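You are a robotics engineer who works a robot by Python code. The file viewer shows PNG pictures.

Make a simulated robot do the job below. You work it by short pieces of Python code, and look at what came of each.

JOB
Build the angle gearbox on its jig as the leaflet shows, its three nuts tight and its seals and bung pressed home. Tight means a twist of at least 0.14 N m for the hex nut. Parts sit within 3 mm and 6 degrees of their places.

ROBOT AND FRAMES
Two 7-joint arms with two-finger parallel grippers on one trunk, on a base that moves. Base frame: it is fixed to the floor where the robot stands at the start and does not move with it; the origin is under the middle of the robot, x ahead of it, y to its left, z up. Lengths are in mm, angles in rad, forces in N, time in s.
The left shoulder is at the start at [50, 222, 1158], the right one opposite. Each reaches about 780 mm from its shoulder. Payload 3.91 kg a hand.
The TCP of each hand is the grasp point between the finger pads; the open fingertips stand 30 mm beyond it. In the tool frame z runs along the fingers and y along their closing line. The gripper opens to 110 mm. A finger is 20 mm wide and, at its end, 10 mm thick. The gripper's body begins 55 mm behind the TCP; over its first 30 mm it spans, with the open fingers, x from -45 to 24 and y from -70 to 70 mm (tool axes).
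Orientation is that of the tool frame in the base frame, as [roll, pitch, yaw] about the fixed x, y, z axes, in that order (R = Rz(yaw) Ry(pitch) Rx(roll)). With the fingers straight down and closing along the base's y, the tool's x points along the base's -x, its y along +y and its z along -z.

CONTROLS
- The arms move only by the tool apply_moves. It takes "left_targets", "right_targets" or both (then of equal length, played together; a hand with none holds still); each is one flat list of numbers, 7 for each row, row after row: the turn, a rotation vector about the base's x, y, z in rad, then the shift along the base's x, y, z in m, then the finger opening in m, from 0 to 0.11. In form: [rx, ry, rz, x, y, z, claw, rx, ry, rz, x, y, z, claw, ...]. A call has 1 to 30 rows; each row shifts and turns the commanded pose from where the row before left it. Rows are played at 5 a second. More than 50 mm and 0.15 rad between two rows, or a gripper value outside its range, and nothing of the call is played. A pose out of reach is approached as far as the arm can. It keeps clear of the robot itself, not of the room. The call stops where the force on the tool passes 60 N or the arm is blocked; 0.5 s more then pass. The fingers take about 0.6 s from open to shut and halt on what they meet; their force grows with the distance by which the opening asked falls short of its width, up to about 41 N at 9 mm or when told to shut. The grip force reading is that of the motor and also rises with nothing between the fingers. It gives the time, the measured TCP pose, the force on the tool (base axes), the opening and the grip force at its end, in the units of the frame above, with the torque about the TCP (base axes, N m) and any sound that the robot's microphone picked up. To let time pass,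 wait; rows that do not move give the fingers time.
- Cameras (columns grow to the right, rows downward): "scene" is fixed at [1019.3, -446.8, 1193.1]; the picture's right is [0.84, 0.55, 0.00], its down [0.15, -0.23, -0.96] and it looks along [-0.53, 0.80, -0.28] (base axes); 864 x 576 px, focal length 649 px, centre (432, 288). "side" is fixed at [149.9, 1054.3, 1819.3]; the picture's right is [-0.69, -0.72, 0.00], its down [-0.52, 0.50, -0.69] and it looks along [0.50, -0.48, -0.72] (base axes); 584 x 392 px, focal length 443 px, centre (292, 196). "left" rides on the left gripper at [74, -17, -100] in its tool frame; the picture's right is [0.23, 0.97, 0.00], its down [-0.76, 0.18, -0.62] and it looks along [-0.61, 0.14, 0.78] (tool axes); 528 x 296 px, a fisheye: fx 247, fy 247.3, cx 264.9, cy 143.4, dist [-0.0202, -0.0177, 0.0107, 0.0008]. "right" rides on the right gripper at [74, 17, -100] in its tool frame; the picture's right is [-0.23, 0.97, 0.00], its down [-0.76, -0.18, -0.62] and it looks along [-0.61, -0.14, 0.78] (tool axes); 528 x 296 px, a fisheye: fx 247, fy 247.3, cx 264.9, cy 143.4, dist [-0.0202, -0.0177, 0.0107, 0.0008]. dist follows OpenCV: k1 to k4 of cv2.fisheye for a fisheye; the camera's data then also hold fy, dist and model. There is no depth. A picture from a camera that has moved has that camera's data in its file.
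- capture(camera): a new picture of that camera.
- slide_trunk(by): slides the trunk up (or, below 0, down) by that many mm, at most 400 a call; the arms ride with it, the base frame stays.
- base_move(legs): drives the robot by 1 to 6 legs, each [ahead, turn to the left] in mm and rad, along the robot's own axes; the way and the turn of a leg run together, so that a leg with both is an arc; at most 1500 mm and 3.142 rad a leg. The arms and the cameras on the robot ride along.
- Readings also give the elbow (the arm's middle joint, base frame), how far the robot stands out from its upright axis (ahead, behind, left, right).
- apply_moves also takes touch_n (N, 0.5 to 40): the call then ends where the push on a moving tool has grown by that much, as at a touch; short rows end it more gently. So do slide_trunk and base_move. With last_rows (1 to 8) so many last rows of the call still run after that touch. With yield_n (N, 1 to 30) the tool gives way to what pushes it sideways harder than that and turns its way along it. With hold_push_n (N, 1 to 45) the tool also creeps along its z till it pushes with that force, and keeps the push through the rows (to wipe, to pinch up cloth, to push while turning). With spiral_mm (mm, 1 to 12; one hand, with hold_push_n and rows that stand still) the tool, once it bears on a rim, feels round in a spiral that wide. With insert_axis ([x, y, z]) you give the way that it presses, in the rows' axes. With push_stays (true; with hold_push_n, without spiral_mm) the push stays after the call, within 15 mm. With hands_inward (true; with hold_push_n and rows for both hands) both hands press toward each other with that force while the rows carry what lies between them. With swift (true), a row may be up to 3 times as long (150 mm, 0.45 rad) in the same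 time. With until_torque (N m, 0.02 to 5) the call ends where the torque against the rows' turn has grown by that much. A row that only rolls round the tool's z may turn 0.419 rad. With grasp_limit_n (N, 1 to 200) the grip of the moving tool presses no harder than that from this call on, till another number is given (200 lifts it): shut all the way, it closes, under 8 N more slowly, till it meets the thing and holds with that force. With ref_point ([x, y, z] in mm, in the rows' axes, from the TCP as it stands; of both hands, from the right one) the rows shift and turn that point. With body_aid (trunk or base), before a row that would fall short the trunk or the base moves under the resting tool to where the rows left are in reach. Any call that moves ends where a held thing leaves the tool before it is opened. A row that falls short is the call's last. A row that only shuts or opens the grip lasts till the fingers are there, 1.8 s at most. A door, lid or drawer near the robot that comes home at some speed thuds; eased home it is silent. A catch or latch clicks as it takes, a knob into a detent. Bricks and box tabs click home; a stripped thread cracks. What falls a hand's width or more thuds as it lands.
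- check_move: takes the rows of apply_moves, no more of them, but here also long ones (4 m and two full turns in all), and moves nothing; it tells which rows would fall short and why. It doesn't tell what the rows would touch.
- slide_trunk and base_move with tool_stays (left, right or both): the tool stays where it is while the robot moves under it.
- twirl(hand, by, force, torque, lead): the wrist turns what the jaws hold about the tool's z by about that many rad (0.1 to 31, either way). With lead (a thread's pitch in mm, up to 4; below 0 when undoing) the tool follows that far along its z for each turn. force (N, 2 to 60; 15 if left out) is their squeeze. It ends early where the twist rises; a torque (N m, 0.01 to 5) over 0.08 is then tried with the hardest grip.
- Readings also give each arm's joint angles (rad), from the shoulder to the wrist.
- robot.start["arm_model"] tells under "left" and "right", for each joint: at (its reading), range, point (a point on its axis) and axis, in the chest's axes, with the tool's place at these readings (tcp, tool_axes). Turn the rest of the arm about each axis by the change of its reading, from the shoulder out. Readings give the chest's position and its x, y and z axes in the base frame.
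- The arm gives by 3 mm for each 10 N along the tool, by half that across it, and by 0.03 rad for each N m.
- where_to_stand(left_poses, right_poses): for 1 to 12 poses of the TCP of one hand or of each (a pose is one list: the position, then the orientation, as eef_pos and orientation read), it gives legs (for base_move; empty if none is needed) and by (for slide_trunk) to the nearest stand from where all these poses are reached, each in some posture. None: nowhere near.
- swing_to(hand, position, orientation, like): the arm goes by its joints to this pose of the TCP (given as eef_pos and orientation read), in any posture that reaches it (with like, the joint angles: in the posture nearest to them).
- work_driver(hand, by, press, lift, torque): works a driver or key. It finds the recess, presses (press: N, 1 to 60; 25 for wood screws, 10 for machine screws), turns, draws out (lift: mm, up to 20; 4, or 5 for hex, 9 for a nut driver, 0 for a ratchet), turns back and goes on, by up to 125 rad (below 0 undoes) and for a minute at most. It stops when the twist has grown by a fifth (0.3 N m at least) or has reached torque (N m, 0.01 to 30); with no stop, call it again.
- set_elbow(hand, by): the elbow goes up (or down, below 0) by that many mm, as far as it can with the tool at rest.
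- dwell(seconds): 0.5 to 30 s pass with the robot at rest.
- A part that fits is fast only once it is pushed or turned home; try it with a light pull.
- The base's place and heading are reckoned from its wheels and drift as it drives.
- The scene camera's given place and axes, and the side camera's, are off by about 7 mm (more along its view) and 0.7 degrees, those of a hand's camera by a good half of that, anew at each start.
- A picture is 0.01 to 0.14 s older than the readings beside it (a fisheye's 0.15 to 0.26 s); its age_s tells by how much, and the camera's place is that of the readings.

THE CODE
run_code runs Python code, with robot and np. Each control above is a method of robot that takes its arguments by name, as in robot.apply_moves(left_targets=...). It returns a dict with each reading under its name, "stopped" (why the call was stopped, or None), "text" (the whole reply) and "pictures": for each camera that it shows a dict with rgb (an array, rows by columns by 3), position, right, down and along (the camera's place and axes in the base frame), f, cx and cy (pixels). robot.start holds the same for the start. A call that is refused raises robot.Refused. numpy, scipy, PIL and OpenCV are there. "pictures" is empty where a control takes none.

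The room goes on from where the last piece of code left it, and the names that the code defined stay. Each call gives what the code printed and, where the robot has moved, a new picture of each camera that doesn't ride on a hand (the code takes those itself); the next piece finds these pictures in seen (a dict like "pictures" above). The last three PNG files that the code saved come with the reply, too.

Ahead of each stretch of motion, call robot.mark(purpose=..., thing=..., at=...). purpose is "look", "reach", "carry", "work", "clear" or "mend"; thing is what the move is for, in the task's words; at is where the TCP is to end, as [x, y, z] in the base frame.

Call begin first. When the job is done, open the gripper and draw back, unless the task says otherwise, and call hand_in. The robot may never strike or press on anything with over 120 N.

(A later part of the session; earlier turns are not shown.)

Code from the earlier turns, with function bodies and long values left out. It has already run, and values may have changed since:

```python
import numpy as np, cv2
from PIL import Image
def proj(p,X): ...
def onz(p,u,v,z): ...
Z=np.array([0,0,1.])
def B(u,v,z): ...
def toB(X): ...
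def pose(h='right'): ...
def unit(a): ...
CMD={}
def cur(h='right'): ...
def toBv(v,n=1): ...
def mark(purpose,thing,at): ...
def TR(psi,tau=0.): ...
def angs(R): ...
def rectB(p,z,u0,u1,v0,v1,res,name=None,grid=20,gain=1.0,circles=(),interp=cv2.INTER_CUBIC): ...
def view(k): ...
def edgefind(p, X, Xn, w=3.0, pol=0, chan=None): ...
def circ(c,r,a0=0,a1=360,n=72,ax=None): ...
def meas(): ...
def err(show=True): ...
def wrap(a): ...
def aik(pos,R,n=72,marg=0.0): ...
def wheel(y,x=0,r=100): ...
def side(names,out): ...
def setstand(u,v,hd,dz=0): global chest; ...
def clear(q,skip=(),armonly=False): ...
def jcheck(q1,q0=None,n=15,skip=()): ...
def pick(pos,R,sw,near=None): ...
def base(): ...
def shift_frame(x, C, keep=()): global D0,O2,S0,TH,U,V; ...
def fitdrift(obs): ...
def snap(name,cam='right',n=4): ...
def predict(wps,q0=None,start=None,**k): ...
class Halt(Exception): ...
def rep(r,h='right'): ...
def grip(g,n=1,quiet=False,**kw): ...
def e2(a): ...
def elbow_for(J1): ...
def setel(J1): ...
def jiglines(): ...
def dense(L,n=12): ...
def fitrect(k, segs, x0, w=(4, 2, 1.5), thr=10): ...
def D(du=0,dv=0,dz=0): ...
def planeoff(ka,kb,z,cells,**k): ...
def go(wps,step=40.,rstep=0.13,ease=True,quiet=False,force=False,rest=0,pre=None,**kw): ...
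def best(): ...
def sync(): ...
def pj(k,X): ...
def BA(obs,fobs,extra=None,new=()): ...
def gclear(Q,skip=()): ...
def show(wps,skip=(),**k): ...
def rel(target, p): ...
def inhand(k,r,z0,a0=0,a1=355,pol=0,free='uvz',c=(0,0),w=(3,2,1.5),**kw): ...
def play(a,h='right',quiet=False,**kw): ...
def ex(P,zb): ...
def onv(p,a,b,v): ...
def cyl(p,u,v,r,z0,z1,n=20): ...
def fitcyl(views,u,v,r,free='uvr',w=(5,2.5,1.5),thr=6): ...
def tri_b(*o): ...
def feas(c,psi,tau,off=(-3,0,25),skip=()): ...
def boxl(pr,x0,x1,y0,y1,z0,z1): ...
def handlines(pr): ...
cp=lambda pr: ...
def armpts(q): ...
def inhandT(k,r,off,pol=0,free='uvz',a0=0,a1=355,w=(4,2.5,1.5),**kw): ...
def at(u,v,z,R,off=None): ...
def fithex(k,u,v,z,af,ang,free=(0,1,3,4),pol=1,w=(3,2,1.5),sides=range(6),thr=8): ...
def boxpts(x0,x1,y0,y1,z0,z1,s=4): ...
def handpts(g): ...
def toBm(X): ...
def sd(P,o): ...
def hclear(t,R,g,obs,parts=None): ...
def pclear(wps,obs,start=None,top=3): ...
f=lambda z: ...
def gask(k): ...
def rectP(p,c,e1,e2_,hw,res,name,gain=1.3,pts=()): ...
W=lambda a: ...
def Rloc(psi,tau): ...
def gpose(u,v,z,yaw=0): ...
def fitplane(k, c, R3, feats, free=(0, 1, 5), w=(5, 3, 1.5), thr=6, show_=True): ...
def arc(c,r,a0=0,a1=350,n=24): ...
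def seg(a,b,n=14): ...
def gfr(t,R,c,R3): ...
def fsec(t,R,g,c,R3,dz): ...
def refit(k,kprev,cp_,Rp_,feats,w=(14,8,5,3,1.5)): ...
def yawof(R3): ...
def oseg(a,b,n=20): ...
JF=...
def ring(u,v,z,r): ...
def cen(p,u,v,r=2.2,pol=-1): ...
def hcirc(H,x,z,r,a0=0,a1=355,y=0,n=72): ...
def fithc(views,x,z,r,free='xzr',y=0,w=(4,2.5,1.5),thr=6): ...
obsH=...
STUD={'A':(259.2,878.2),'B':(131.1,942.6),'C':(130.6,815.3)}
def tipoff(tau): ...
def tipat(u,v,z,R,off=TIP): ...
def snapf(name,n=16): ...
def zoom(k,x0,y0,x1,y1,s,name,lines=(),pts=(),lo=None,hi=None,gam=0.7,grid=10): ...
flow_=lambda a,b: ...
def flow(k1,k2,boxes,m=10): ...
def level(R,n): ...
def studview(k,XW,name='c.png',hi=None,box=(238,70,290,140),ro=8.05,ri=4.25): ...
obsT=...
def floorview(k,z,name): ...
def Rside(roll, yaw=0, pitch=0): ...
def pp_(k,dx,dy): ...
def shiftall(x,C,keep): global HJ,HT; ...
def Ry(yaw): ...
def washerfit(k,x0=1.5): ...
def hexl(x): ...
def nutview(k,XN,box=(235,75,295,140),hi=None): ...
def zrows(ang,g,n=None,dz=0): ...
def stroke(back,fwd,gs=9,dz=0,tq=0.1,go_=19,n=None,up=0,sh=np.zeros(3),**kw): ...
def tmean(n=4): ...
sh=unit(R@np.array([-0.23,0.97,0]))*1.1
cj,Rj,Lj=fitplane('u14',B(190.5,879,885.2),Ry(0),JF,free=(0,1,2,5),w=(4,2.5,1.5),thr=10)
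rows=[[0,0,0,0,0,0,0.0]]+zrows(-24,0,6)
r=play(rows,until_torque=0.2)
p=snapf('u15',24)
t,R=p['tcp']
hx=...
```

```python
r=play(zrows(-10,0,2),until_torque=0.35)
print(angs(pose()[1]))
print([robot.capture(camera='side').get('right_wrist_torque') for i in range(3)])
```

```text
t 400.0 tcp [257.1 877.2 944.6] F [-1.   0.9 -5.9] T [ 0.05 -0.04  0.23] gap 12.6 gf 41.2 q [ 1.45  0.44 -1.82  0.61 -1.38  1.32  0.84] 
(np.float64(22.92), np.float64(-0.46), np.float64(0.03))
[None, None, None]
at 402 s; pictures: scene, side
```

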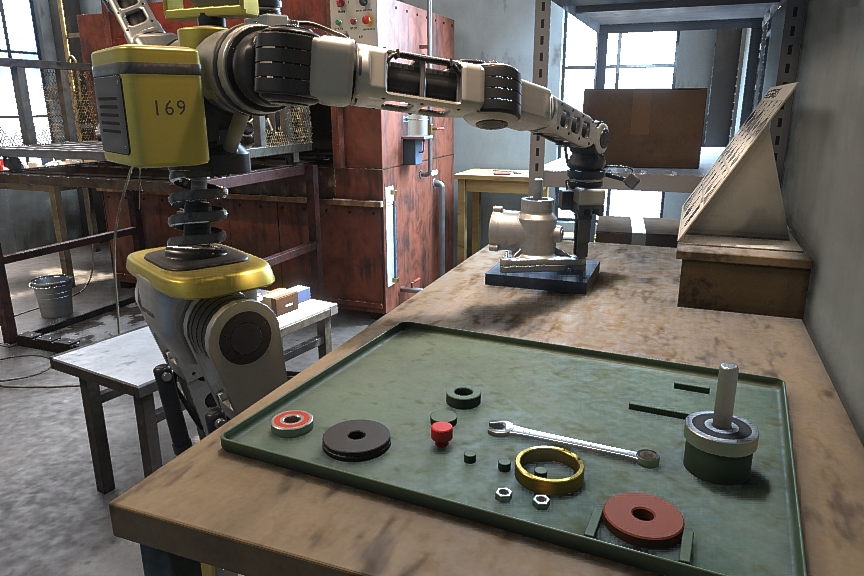

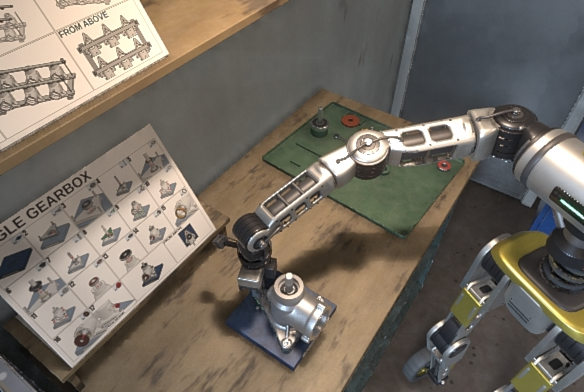

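```python
def nutoff(tau,h=2.6,back=2.0):
    # tool-frame place of the nut's middle: h above the lowest corner, 'back' ahead of it
    if abs(tau)<1e-6: return np.array([0,0,30-h])
    s=np.sign(tau); t=np.radians(abs(tau)); a=max(back,min(10,1.0/np.tan(t)))
    return np.array([s*(-10+a*np.cos(t)+h*np.sin(t)),0,30+a*np.sin(t)-h*np.cos(t)])
for k,sg,rng in(('C',1,range(0,170,5)),('B',-1,range(20,190,5)),('B',1,range(-160,10,5))):
    u,v=STUD[k]
    for tau in(0,8,15,22,30,38):
        ok=[]
        for psi in rng:
            R=TR(psi,sg*tau); t=B(u,v,916)-R@nutoff(sg*tau)
            c=hclear(t,R,19,obsH)[0]; ok.append((psi,c))
        good=[p_ for p_,c in ok if c[0]>=3]
        runs=np.split(np.array(good),np.where(np.diff(good)>5)[0]+1) if good else []
        d=dict(ok)
        print(k,sg*tau,nutoff(sg*tau).round(1),[(int(r_[0]),int(r_[-1]),d.get(r_[0]-5,(0,'',''))[1:],d.get(r_[-1]+5,(0,'',''))[1:]) for r_ in runs])
```

```text
C 0 [ 0.   0.  27.4] [(95, 95, ('cam', 'shaft'), ('body', 'neck'))]
C 8 [-2.6  0.  28.4] [(95, 105, ('cam', 'shaft'), ('body', 'neck'))]
C 15 [-5.7  0.  28.5] [(60, 60, ('f-', 'boss'), ('cam', 'shaft')), (100, 110, ('cam', 'shaft'), ('body', 'neck'))]
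C 22 [-6.7  0.  28.5] [(50, 120, ('f-', 'boss'), ('body', 'neck'))]
C 30 [-7.   0.  28.7] [(40, 130, ('f-', 'boss'), ('body', 'neck'))]
C 38 [-6.8  0.  29.2] [(30, 140, ('f-', 'boss'), ('body', 'neck'))]
B 0 [ 0.   0.  27.4] []
B -8 [ 2.6  0.  28.4] [(75, 125, ('body', 'neck'), ('f-', 'boss'))]
B -15 [ 5.7  0.  28.5] [(65, 125, ('body', 'neck'), ('f-', 'boss'))]
B -22 [ 6.7  0.  28.5] [(60, 135, ('body', 'neck'), ('f-', 'boss'))]
B -30 [ 7.   0.  28.7] [(50, 145, ('body', 'neck'), ('f-', 'lugL'))]
B -38 [ 6.8  0.  29.2] [(40, 145, ('body', 'neck'), ('f-', 'lugL'))]
B 0 [ 0.   0.  27.4] [(-95, -65, ('body', 'neck'), ('cam', 'shaft'))]
B 8 [-2.6  0.  28.4] [(-105, -65, ('body', 'neck'), ('cam', 'shaft'))]
B 15 [-5.7  0.  28.5] [(-115, -55, ('body', 'neck'), ('cam', 'shaft'))]
B 22 [-6.7  0.  28.5] [(-120, -45, ('body', 'neck'), ('f+', 'boss'))]
B 30 [-7.   0.  28.7] [(-130, -35, ('body', 'neck'), ('f+', 'lugL'))]
B 38 [-6.8  0.  29.2] [(-140, -35, ('body', 'neck'), ('f+', 'lugL'))]
at 402 s; pictures: none, as the robot has not moved
```

```python
mark('clear','hex nut',pose()[0]+Z*25)
r=play([[0,0,0,0,0,0,0.020]]); sync(); p0,R0,_=cur()
r=go([(p0+Z*24,R0,22)],step=14,rest=2)
p=snapf('u16',8); zoom('u16',225,65,300,135,9,'a.png',lo=10,hi=200)
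for k in('w21','w22','w24','n1'):
    pk=view(k)
    for nm,(u,v) in(('N2',(313.1,125.7)),('N3',(346,126.7))):
        print(k,nm,proj(pk,B(u,v,870.5)).round(0))
ims=[rectB(dict(view(k),rgb=view(k)['rgb'].astype(np.uint8)),870.5,295,365,105,150,0.1,None,grid=10,gain=1.2) for k in('w21','w24','s_u12')]
Image.fromarray(np.hstack(ims)).save('b.png')
```

```text
t 404.6 tcp [257.9 876.6 948.7] F [ 0.3 -0.5 -0.1] T [-0.   -0.02  0.  ] gap 20.4 gf 0.0 q [ 1.46  0.44 -1.82  0.63 -1.38  1.32  0.86] 
t 406.1 tcp [258.2 874.7 970.4] F [1.  0.5 0.2] T [-0.05  0.03  0.03] gap 22.5 gf 0.1 q [ 1.5   0.47 -1.82  0.68 -1.39  1.36  0.88] 
w21 N2 [[356. 192.]]
w21 N3 [[353. 169.]]
w22 N2 [[365. 201.]]
w22 N3 [[363. 177.]]
w24 N2 [[359. 185.]]
w24 N3 [[356. 162.]]
n1 N2 [[475.  37.]]
n1 N3 [[476.  15.]]
at 406 s; pictures: scene, side, a.png, b.png
```

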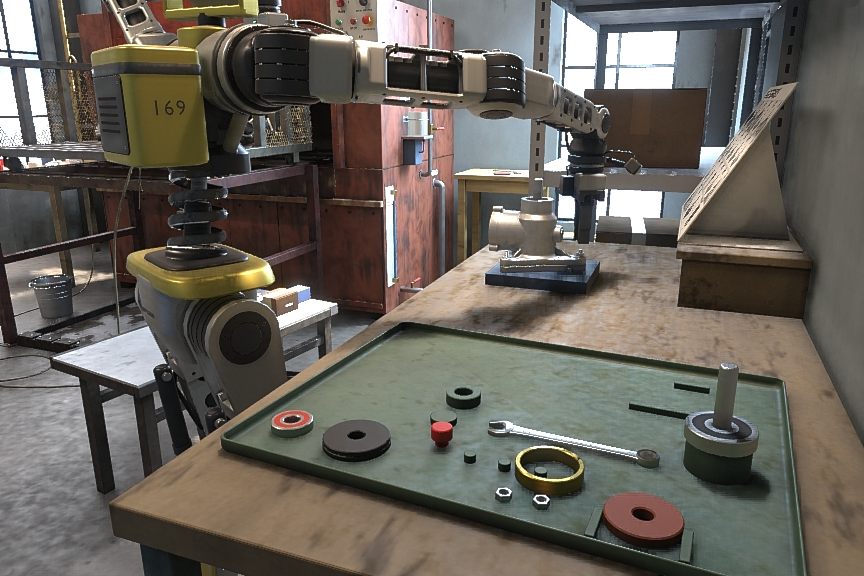

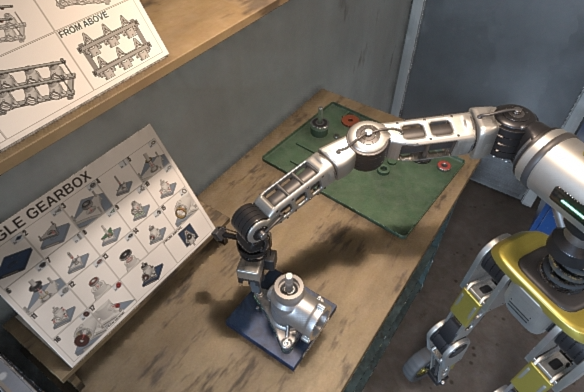

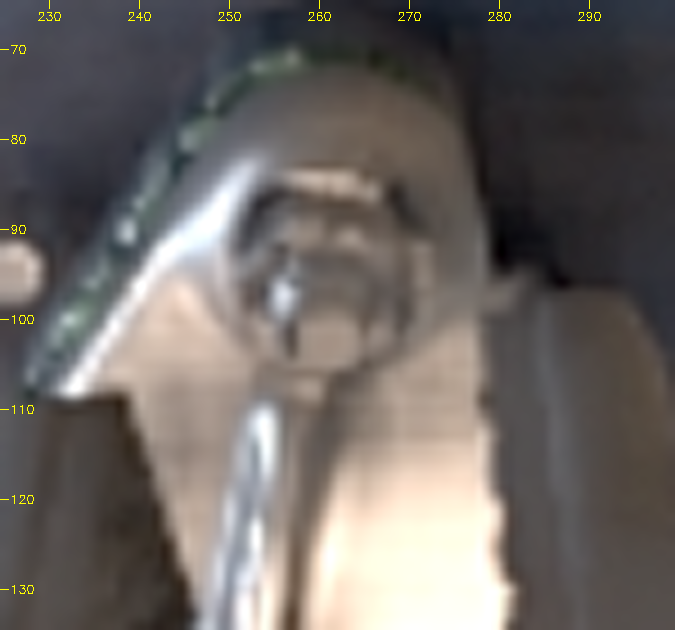

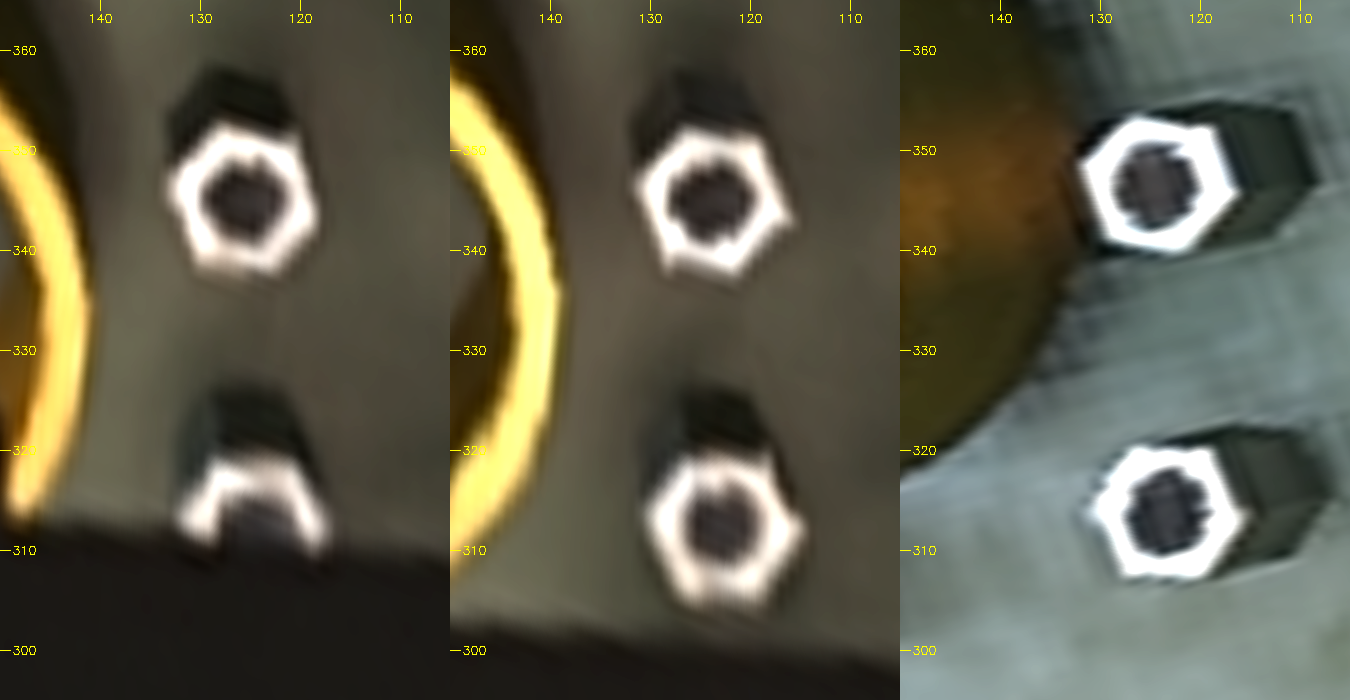

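```python
h2=fithex('w24',312,123,870.5,13,28,free=(0,1,3,4),pol=-1); h3=fithex('w24',345,123.7,870.5,13,20,free=(0,1,3,4),pol=-1)
N2=(312.8,123.8); RN=TR(h2[4]+60,30); XO=nutoff(30,2.6,2.2); print(XO)
obsT.update(N3=(345.5,124.3,7.5,870.5),ring=(345,173.5,31.5,879),bung=(230,191,10,884),peg=(300,173,6,871))
tg=tipat(*N2,867.4,RN,XO); print(toB(tg),hclear(tg,RN,19,obsT)[:3])
p0,R0,_=cur()
w=[(B(272,858,1003),TR(26,1),22),(B(325,620,1010),TR(45,10),22),(B(330,300,975),TR(72,23),22),(tg+Z*45+D(1,8,0),RN,22),(tg+Z*20,RN,22)]
pclear(w,dict(obsH,**obsT)); q,st=show(w); a,Q,worst,cl,pp=predict(w); print(Q.round(2)[::2])
```

```text
hex w24 [312.25 122.85 870.5   13.34  25.76] 48 0.13
hex w24 [345.1  123.85 870.5   12.78  20.98] 48 0.12
[-6.79474411  0.         28.84833395]
[312.2 115.3 895.8] [(5.6, 'f+', 'N3'), (6.4, 'f+', 'ring'), (21.4, 'f-', 'ring')]
[(15.2, 'f+', 'N3', [312.0, 115.0, 916.0]), (16.7, 'f+', 'ring', [312.0, 115.0, 916.0]), (20.1, 'box', 'neck', [260.0, 874.0, 979.0])]
rows 21 worst 0.2 arm clear (76, 'jshaft') qend [ 2.08  2.2  -2.    0.45 -1.25  1.58 -2.14] margin [0.88 0.17 0.57 0.42 1.17 0.42 0.86] maxwd 580 elbow z 1157
   hand clear (32, 'jhous')
[[ 1.56  0.54 -1.82  0.77 -1.4   1.38  0.87]
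 [ 1.63  0.8  -1.85  1.11 -1.47  1.33  0.84]
 [ 1.69  1.11 -1.88  1.43 -1.56  1.28  0.75]
 [ 1.73  1.43 -1.9   1.67 -1.65  1.26  0.58]
 [ 1.75  1.72 -1.89  1.82 -1.69  1.23  0.32]
 [ 1.75  1.99 -1.88  1.86 -1.66  1.18 -0.03]
 [ 1.76  2.21 -1.87  1.8  -1.56  1.15 -0.47]
 [ 1.8   2.35 -1.87  1.63 -1.42  1.19 -0.92]
 [ 1.84  2.4  -1.85  1.32 -1.3   1.33 -1.39]
 [ 1.91  2.33 -1.87  0.86 -1.23  1.51 -1.85]
 [ 2.08  2.2  -2.    0.45 -1.25  1.58 -2.14]]
at 406 s; pictures: none, as the robot has not moved
```

```python
RN=TR(h2[4],30); tg=tipat(*N2,867.4,RN,XO); print(toB(tg),hclear(tg,RN,19,obsT)[:3])
w=[(B(272,858,1003),TR(23,1),22),(B(325,620,1010),TR(24,10),22),(B(335,300,975),TR(25,23),22),(tg+Z*45+D(1,8,0),RN,22),(tg+Z*20,RN,22)]
pclear(w,dict(obsH,**obsT)); q,st=show(w); a,Q,worst,cl,pp=predict(w); print(Q.round(2)[::2]); show([(tg,RN)],q0=q,start=st)
```

```text
[305.1 120.1 895.8] [(5.7, 'f-', 'ring'), (8.3, 'f+', 'N3'), (20.4, 'f-', 'N3')]
[(16.3, 'f-', 'ring', [305.0, 120.0, 916.0]), (20.0, 'box', 'neck', [260.0, 874.0, 979.0]), (21.0, 'f-', 'port', [260.0, 874.0, 979.0])]
rows 21 worst 0.2 arm clear (76, 'jshaft') qend [ 1.57  2.52 -2.15  1.34 -0.92  0.63 -0.95] margin [1.19 0.03 0.42 0.56 0.98 0.63 1.99] maxwd 558 elbow z 1196
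   hand clear (32, 'jhous')
[[ 1.56  0.54 -1.82  0.77 -1.4   1.38  0.9 ]
 [ 1.63  0.79 -1.86  1.11 -1.47  1.34  0.98]
 [ 1.7   1.09 -1.9   1.43 -1.58  1.3   1.01]
 [ 1.75  1.4  -1.93  1.68 -1.69  1.3   0.97]
 [ 1.78  1.68 -1.92  1.85 -1.8   1.29  0.86]
 [ 1.77  1.96 -1.9   1.94 -1.87  1.24  0.69]
 [ 1.75  2.21 -1.89  1.94 -1.88  1.14  0.45]
 [ 1.75  2.4  -1.89  1.86 -1.81  1.03  0.16]
 [ 1.68  2.54 -1.9   1.7  -1.61  0.89 -0.2 ]
 [ 1.46  2.54 -2.05  1.49 -1.03  0.62 -0.74]
 [ 1.57  2.52 -2.15  1.34 -0.92  0.63 -0.95]]
rows 1 worst 0.0 arm clear (87, 'tray') qend [ 1.64  2.51 -2.2   1.3  -0.93  0.61 -0.98] margin [1.33 0.05 0.37 1.22 1.93 1.39 2.02] maxwd 491 elbow z 1216
   hand clear (134, 'cup')
at 406 s; pictures: none, as the robot has not moved
```

```python
mark('reach','hex nut',tg)
r=go(w,step=40,rest=3)
err(); p=snapf('v1',6)
x=fithex('v1',*N2,870.5,13,h2[4],free=(0,1,3,4),pol=-1,w=(6,3,2,1.5))
zoom('v1',200,50,330,160,7,'a.png',lines=[hexl(x),circ(B(345,173.5,878),31)],lo=0,hi=230)
```

```text
t 410.9 tcp [307.1 123.2 913.7] F [ 0.4  0.7 -0.6] T [-0.02  0.01 -0.03] gap 22.5 gf 0.0 q [ 1.6   2.53 -2.14  1.34 -0.98  0.65 -0.91] 
meas [306.1 122.7 914.3] [25.72 29.84 -0.12] err [ 1.   2.7 -1.5] [ 0.0008  0.0034 -0.0007]
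hex v1 [313.29 124.46 870.5   12.36  27.16] 47 0.14
at 411 s; pictures: scene, side, a.png
```

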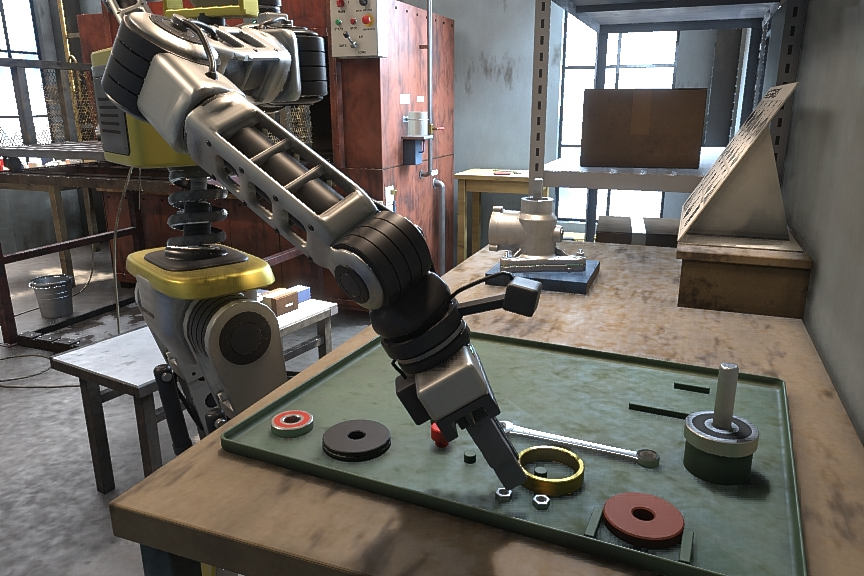

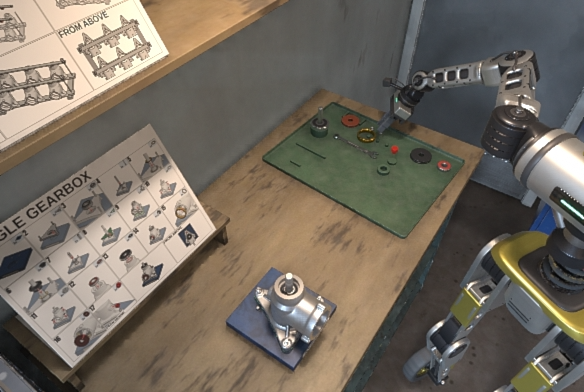

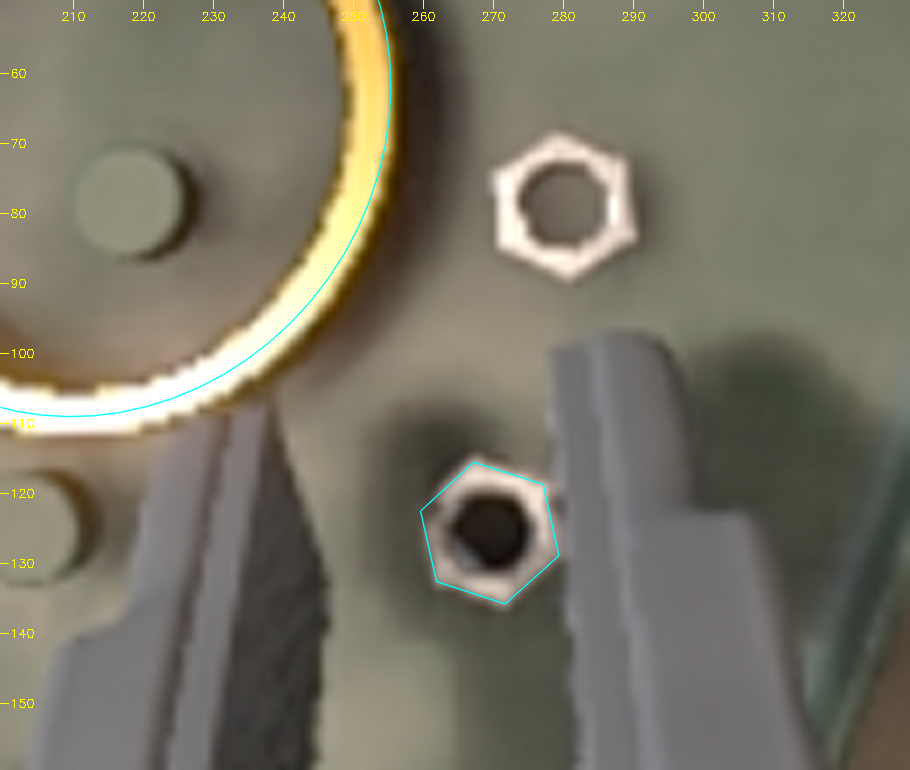

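```python
RN=TR(26.7,30); tg=tipat(313.0,123.4,868.2,RN,XO)
r=go([(tg,RN,19)],step=6,rest=2,touch_n=3)
err(); p=snapf('v2',6); t,R=p['tcp']
zt=870.5+(t[2]-pose()[0][2])/2
x=fithex('v2',x[0],x[1],zt,12.8,27,free=(0,1,4),pol=-1,w=(5,3,2,1.5)); print('top in tool',R.T@(B(*x[:3])-t),'mid',R.T@(B(x[0],x[1],x[2]-3.2)-t),'corner',toB(t+R@np.array([-10,0,30])))
zoom('v2',215,85,315,165,9,'a.png',lines=[hexl(x)],lo=0,hi=230)
```

```text
t 412.8 tcp [305.3 122.2 894.8] F [-0.2 -0.5  2.2] T [-0.03 -0.04 -0.04] gap 19.9 gf 0.2 q [ 1.68  2.53 -2.17  1.28 -0.99  0.65 -0.98] stopped in row 6 (right hand): the force on the tool changed by as much as was asked; the commanded pose now lies on the row's line, as far along as the tool got
meas [304.5 120.7 895.7] [26.81 30.23 -0.02] err [-0.9  1.2  0.9] [ 0.0021 -0.0035  0.0184]
hex v2 [312.42 123.6  870.97  12.8   29.13] 47 0.21
top in tool [-5.22424463  0.96935998 25.62801598] mid [-6.83547239  0.97026609 28.39278438] corner [310.3 123.6 864.8]
at 413 s; pictures: scene, side, a.png
```

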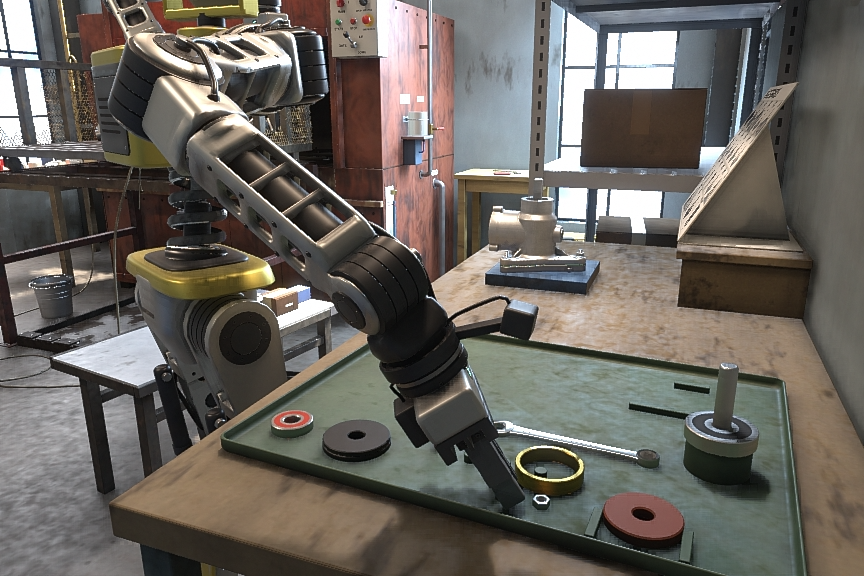

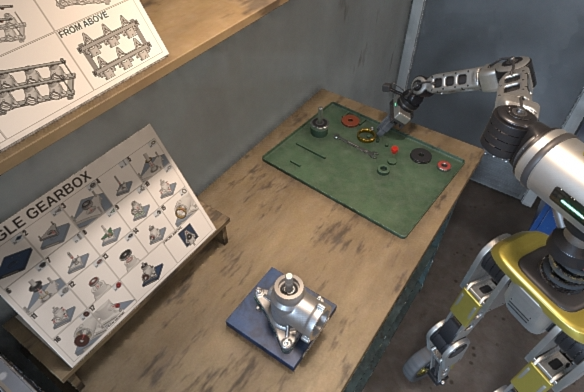

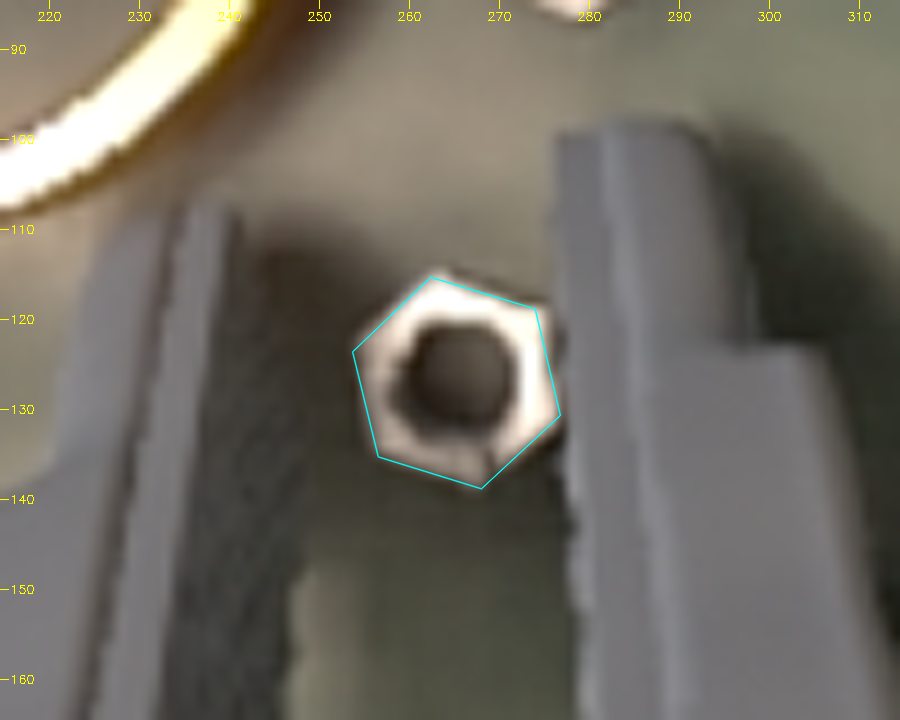

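```python
R=pose()[1]
r=play([[0,0,0,*((R[:,1]*0.9+Z*0.6)/1000),0.016],[0,0,0,0,0,0,0.007],[0,0,0,0,0,0,0.007]])
p0=cur()[0]; CMD['right']=(p0,cur()[1]); 
mark('carry','hex nut',tipat(*STUD['C'],921,TR(125,30),XO))
sync(); p0,R0,_=cur()
r=go([(p0+Z*25,RN)],step=12,rest=2)
p=snapf('v3',8); t,R=p['tcp']
def hexfeat(af=12.8,a0=0):
    F=[]
    for i in range(6):
        a=a0+60*i; c0=e2(a)*af/np.sqrt(3); c1=e2(a+60)*af/np.sqrt(3); P=np.array([c0+(c1-c0)*s for s in np.linspace(.15,.85,8)]); F.append((P,P+e2(a+30)))
    return F
NF=hexfeat()+[arc((0,0),4.15,n=36)]
def nutfit(k,top,psi):
    p=view(k); t,R=p['tcp']
    c,R3,L=fitplane(k,t+R@top,Ry(psi),[NF[i] for i in(0,2,3,5,6)],free=(0,1,3,4,5),w=(3,2,1.5),thr=5)
    print('top',(R.T@(c-t)).round(2),'normal',toBv(R3[:,2],3)); zoom(k,225,95,305,160,10,'a.png',lines=L,lo=0,hi=230); return R.T@(c-t),R.T@R3[:,2]
top,nN=nutfit('v3',np.array([-5.3,-0.2,26.0]),26.7)
```

```text
t 413.7 tcp [305.5 121.9 897.1] F [ 0.3  0.2 -0.1] T [ 0.03 -0.01 -0.02] gap 12.1 gf 22.8 q [ 1.67  2.53 -2.17  1.29 -0.98  0.65 -0.98] 
t 414.9 tcp [308.7 119.5 922.6] F [-0.1  0.3 -0.2] T [-0.   -0.02  0.  ] gap 12.1 gf 23.2 q [ 1.55  2.53 -2.12  1.34 -0.91  0.65 -0.96] 
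plane v3 [-0.03  0.03  0.  ] [11.03 -3.26 -2.26] 61 0.38 0.59
top [-5.33 -0.23 25.98] normal [ 0.031 -0.197  0.98 ]
at 415 s; pictures: scene, side, a.png
```

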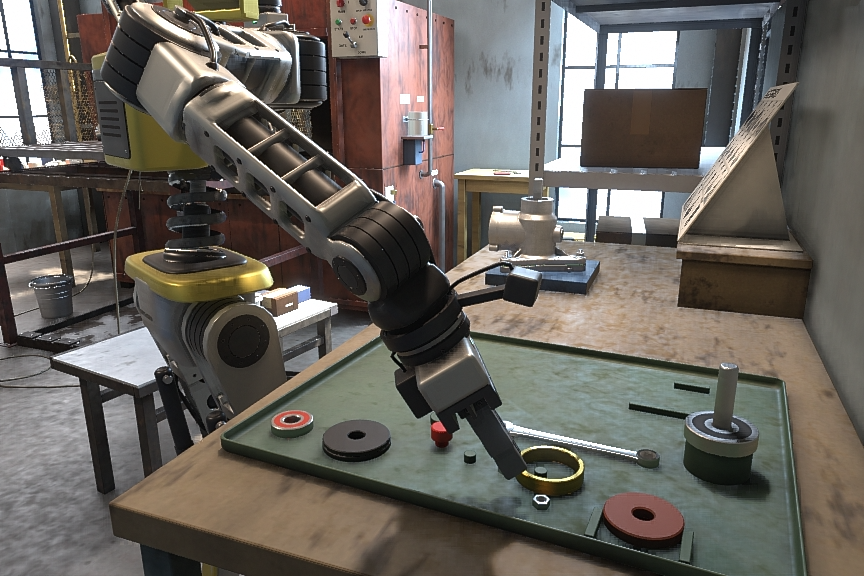

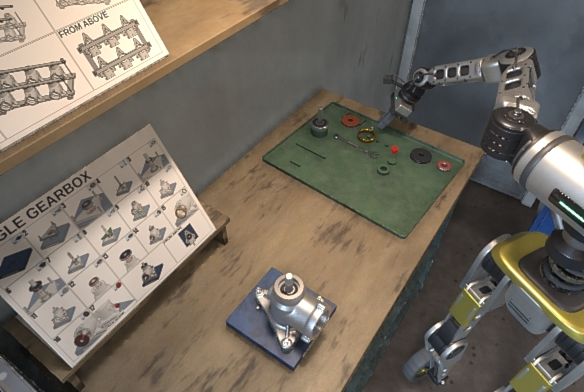

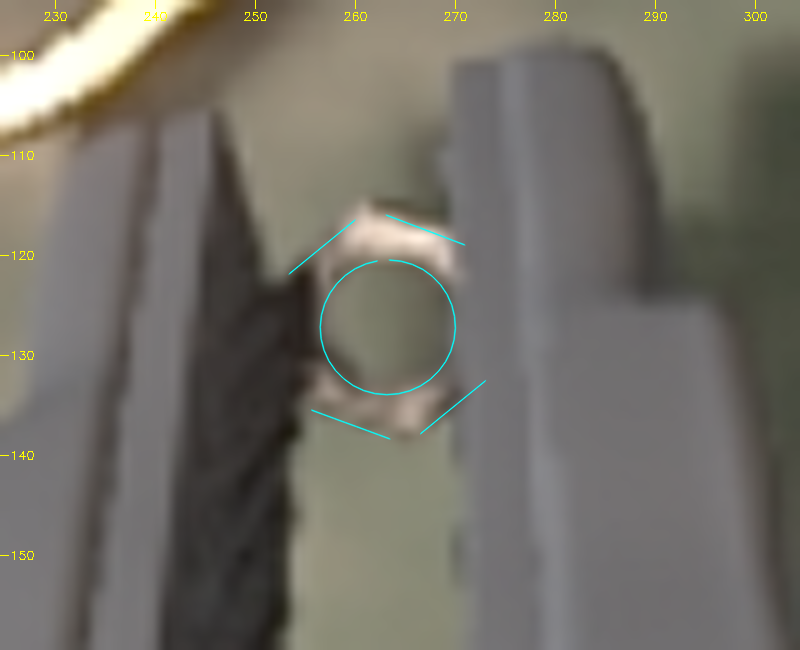

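```python
XT=np.array([-5.3,-0.3,26.0]); sC=(129.6,815.0); RC=TR(122,30)
w=[(B(322,220,975),TR(32,28)),(B(300,470,1005),TR(65,28)),(B(195,700,1000),TR(105,30)),(tipat(sC[0]+6,sC[1]-14,965,RC,XT),RC),(tipat(*sC,952,RC,XT),RC),(tipat(*sC,942,RC,XT),RC)]
pclear(w,dict(obsH,**obsT),top=4); q,st=show(w)
for psi in(128,122,100,80,60,44,38):
    R_=TR(psi,30); t_=tipat(*sC,919.2,R_,XT); S=aik(t_,R_,36,0.06); S=S[(S[:,5]>0)&(S[:,2]<0.3)&(S[:,7]<-40)&(S[:,7]>-125)]
    print(psi,hclear(t_,R_,19,obsH)[:2],S[len(S)//2].round(2) if len(S) else None)
r=go(w,step=40,rest=3)
err(); p=snapf('v4')
def topview(k,XT,box=(238,100,292,155),hi=None,lo=None):
    t,R=view(k)['tcp']; cw=t+R@XT; s_=np.array([cw[0],cw[1],926.]); w_=np.array([cw[0],cw[1],912.6])
    zoom(k,*box,13,'a.png',hi=hi,lo=lo); zoom(k,*box,13,'b.png',hi=hi,lo=lo,lines=[circ(cw,4.15),circ(s_,3),circ(w_,8)])
    side(['a.png','b.png'],'c.png'); print('held',toB(cw),'px stud',proj(view(k),s_).round(1),'px washer',proj(view(k),w_).round(1),'z other',round(pose()[0][2]-t[2],1))
topview('v4',XT)
```

```text
[(2.9, 'f+', 'boss', [134.0, 808.0, 973.0]), (11.9, 'f-', 'boss', [134.0, 808.0, 973.0]), (18.8, 'body', 'neck', [134.0, 808.0, 967.0]), (19.2, 'f+', 'body', [134.0, 808.0, 973.0])]
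rows 19 worst 0.1 arm clear (72, 'jhous') qend [ 0.92  1.01 -1.06  1.73 -1.68  1.09 -0.47] margin [1.49 0.05 0.47 0.46 1.19 0.89 2.11] maxwd 469 elbow z 1140
   hand clear (-3, 'jboss')
128 [(7.6, 'f+', 'boss'), (9.8, 'body', 'neck')] [   1.16    1.02   -1.44    1.65   -1.49    0.93   -0.65  -90.    214.8   452.62 1171.29]
122 [(8.6, 'f+', 'boss'), (13.5, 'f+', 'body')] [   1.15    1.04   -1.43    1.7    -1.57    0.89   -0.49  -90.    215.19  447.22 1171.2 ]
100 [(13.0, 'f+', 'body'), (13.4, 'f+', 'boss')] [   1.13    1.07   -1.45    1.85   -1.94    0.86    0.18  -90.    215.52  439.47 1170.83]
80 [(9.7, 'f-', 'lugR'), (13.5, 'f-', 'boss')] [   1.16    1.03   -1.51    1.94   -2.24    0.97    0.76  -90.    214.8   450.5  1170.55]
60 [(9.2, 'f-', 'boss'), (13.5, 'f-', 'lugR')] [   1.21    0.95   -1.58    1.96   -2.39    1.16    1.24  -90.    211.53  476.76 1170.46]
44 [(5.7, 'f-', 'boss'), (15.0, 'f-', 'lugR')] [   1.46    0.83   -1.88    1.94   -2.35    1.23    1.66  -80.    207.67  518.54 1207.91]
38 [(4.0, 'f-', 'boss'), (12.5, 'body', 'lugT')] [   1.46    0.79   -1.88    1.92   -2.33    1.29    1.76  -80.    204.07  529.04 1207.75]
t 420.0 tcp [135.1 806.9 967.6] F [-0.1 -0.4 -0.2] T [-0.   -0.02 -0.02] gap 12.2 gf 23.4 q [ 0.99  1.03 -1.15  1.73 -1.63  1.05 -0.47] 
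meas [136.3 805.1 968.1] [121.86  30.16  -0.18] err [ 2.  -2.9  0.9] [ 0.0007  0.0041 -0.0025]
held [131.5 812.1 943. ] px stud [[266.1 124.8]] px washer [[268.1 123.3]] z other -0.5
at 420 s; pictures: scene, side, c.png
```

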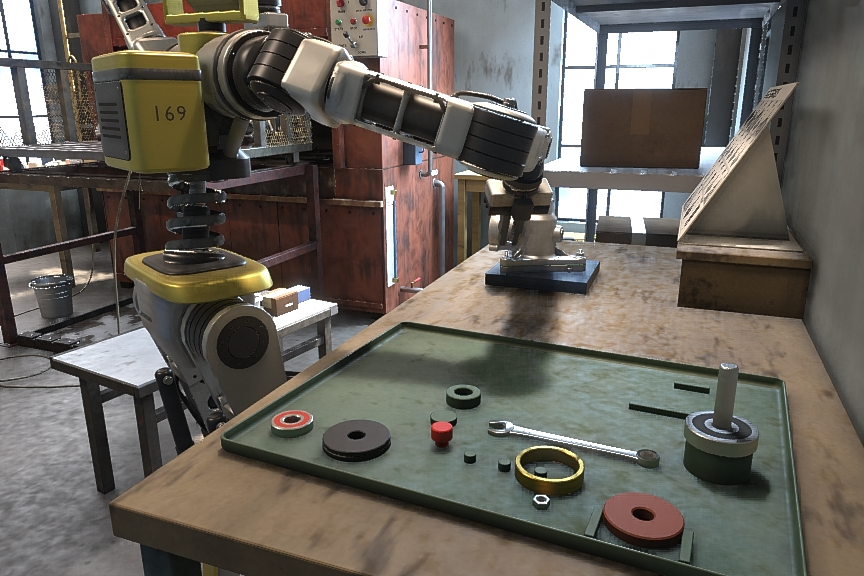

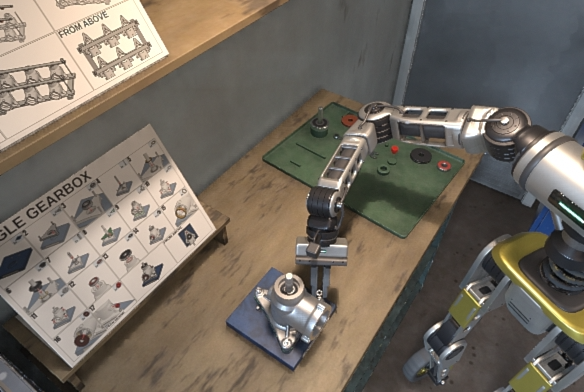

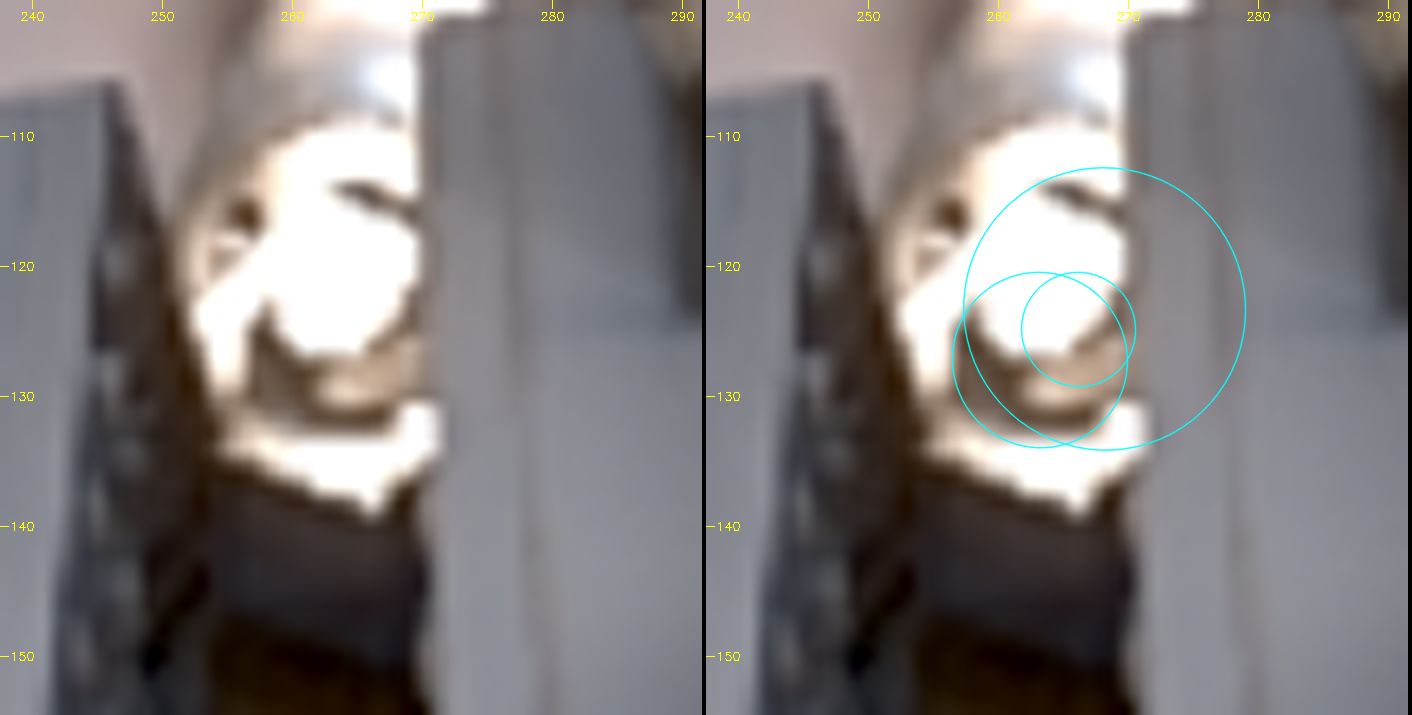

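```python
t,R=view('v4')['tcp']; cw=t+R@XT
S_=onz(view('v4'),263.2,122.4,926.3); print(toB(S_),toB(cw))
d=S_-cw; d[2]=0; p0,R0,_=cur()
r=go([(p0+d*0.6-Z*7,R0)],step=3.5,rest=2)
err(); p=snapf('v5'); topview('v5',XT,hi=255,lo=20)
```

```text
[129.1 813.  926.3] [131.5 812.1 943. ]
t 421.1 tcp [134.4 806.2 961.5] F [ 0.7 -0.3 -0.2] T [-0.02 -0.01  0.03] gap 12.2 gf 22.9 q [ 0.98  1.03 -1.15  1.73 -1.64  1.03 -0.48] 
meas [135.1 806.5 961.5] [121.87  30.26  -0.14] err [ 2.2 -2.1  1.3] [ 0.0026  0.0044 -0.0023]
held [130.3 813.5 936.3] px stud [[265.  125.7]] px washer [[267.1 124.1]] z other 0.0
at 421 s; pictures: scene, side, c.png
```

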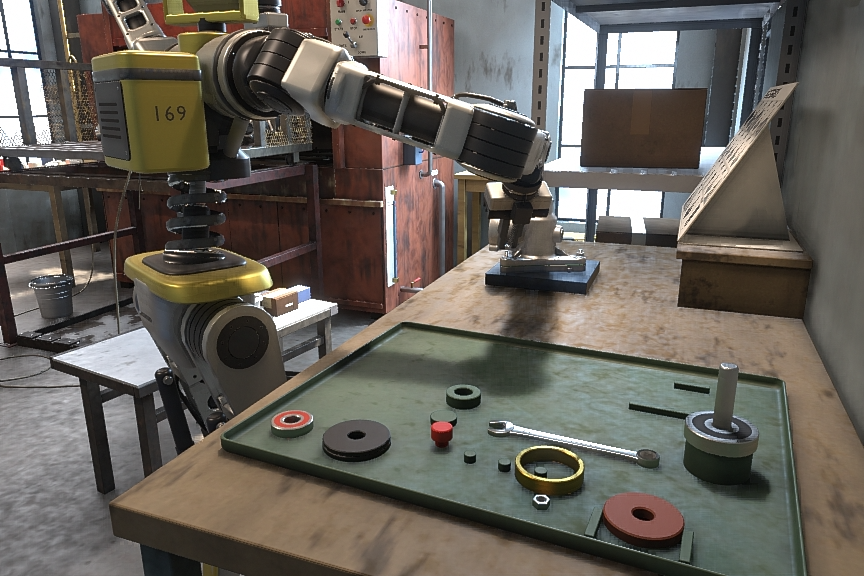

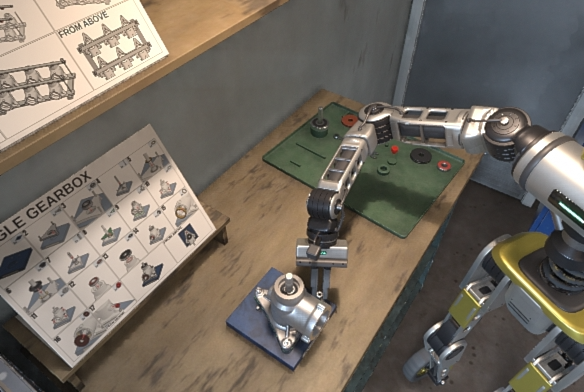

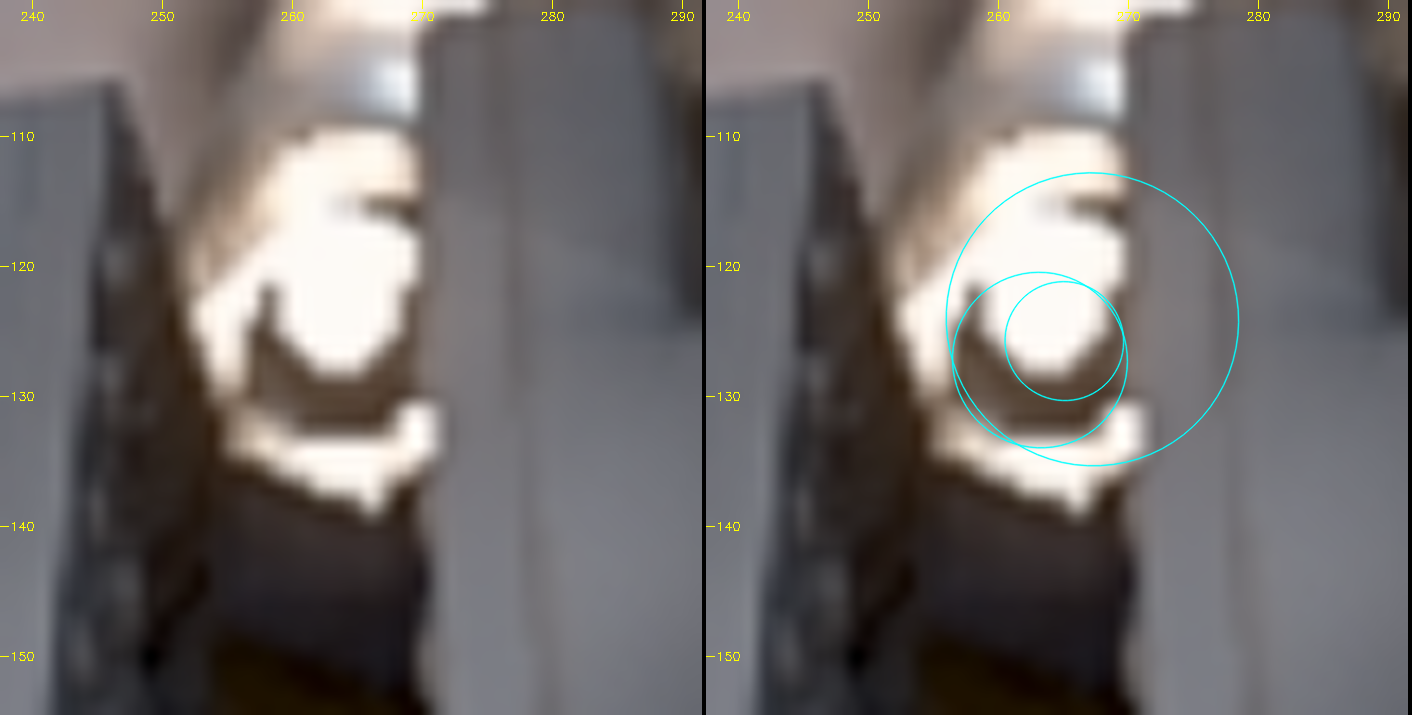

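```python
d=onz(view('v5'),263.9,123.9,926)-onz(view('v5'),265,125.7,926); print(toBv(d)); p0,R0,_=cur()
r=go([(p0+d-Z*1,R0),(p0+d-Z*17,R0)],step=1.7,ease=False,touch_n=4)
err(); p=snapf('v6'); topview('v6',XT,hi=255,lo=20)
```

```text
[-1.1  0.8  0. ]
t 424.0 tcp [133.5 808.2 949.5] F [ 0.1  0.3 -0.3] T [ 0.05 -0.09  0.04] gap 12.2 gf 22.9 q [ 0.96  1.02 -1.16  1.71 -1.66  1.01 -0.48] stopped in row 12 (right hand): the force on the tool changed by as much as was asked; the commanded pose now lies on the row's line, as far along as the tool got
meas [132.5 807.1 950.8] [122.    30.28  -0.19] err [ 0.3 -1.9  1.2] [0.0024 0.0054 0.    ]
held [127.7 814.2 925.7] px stud [[263.1 127.2]] px washer [[265.5 125.4]] z other -1.3
at 424 s; pictures: scene, side, c.png
```

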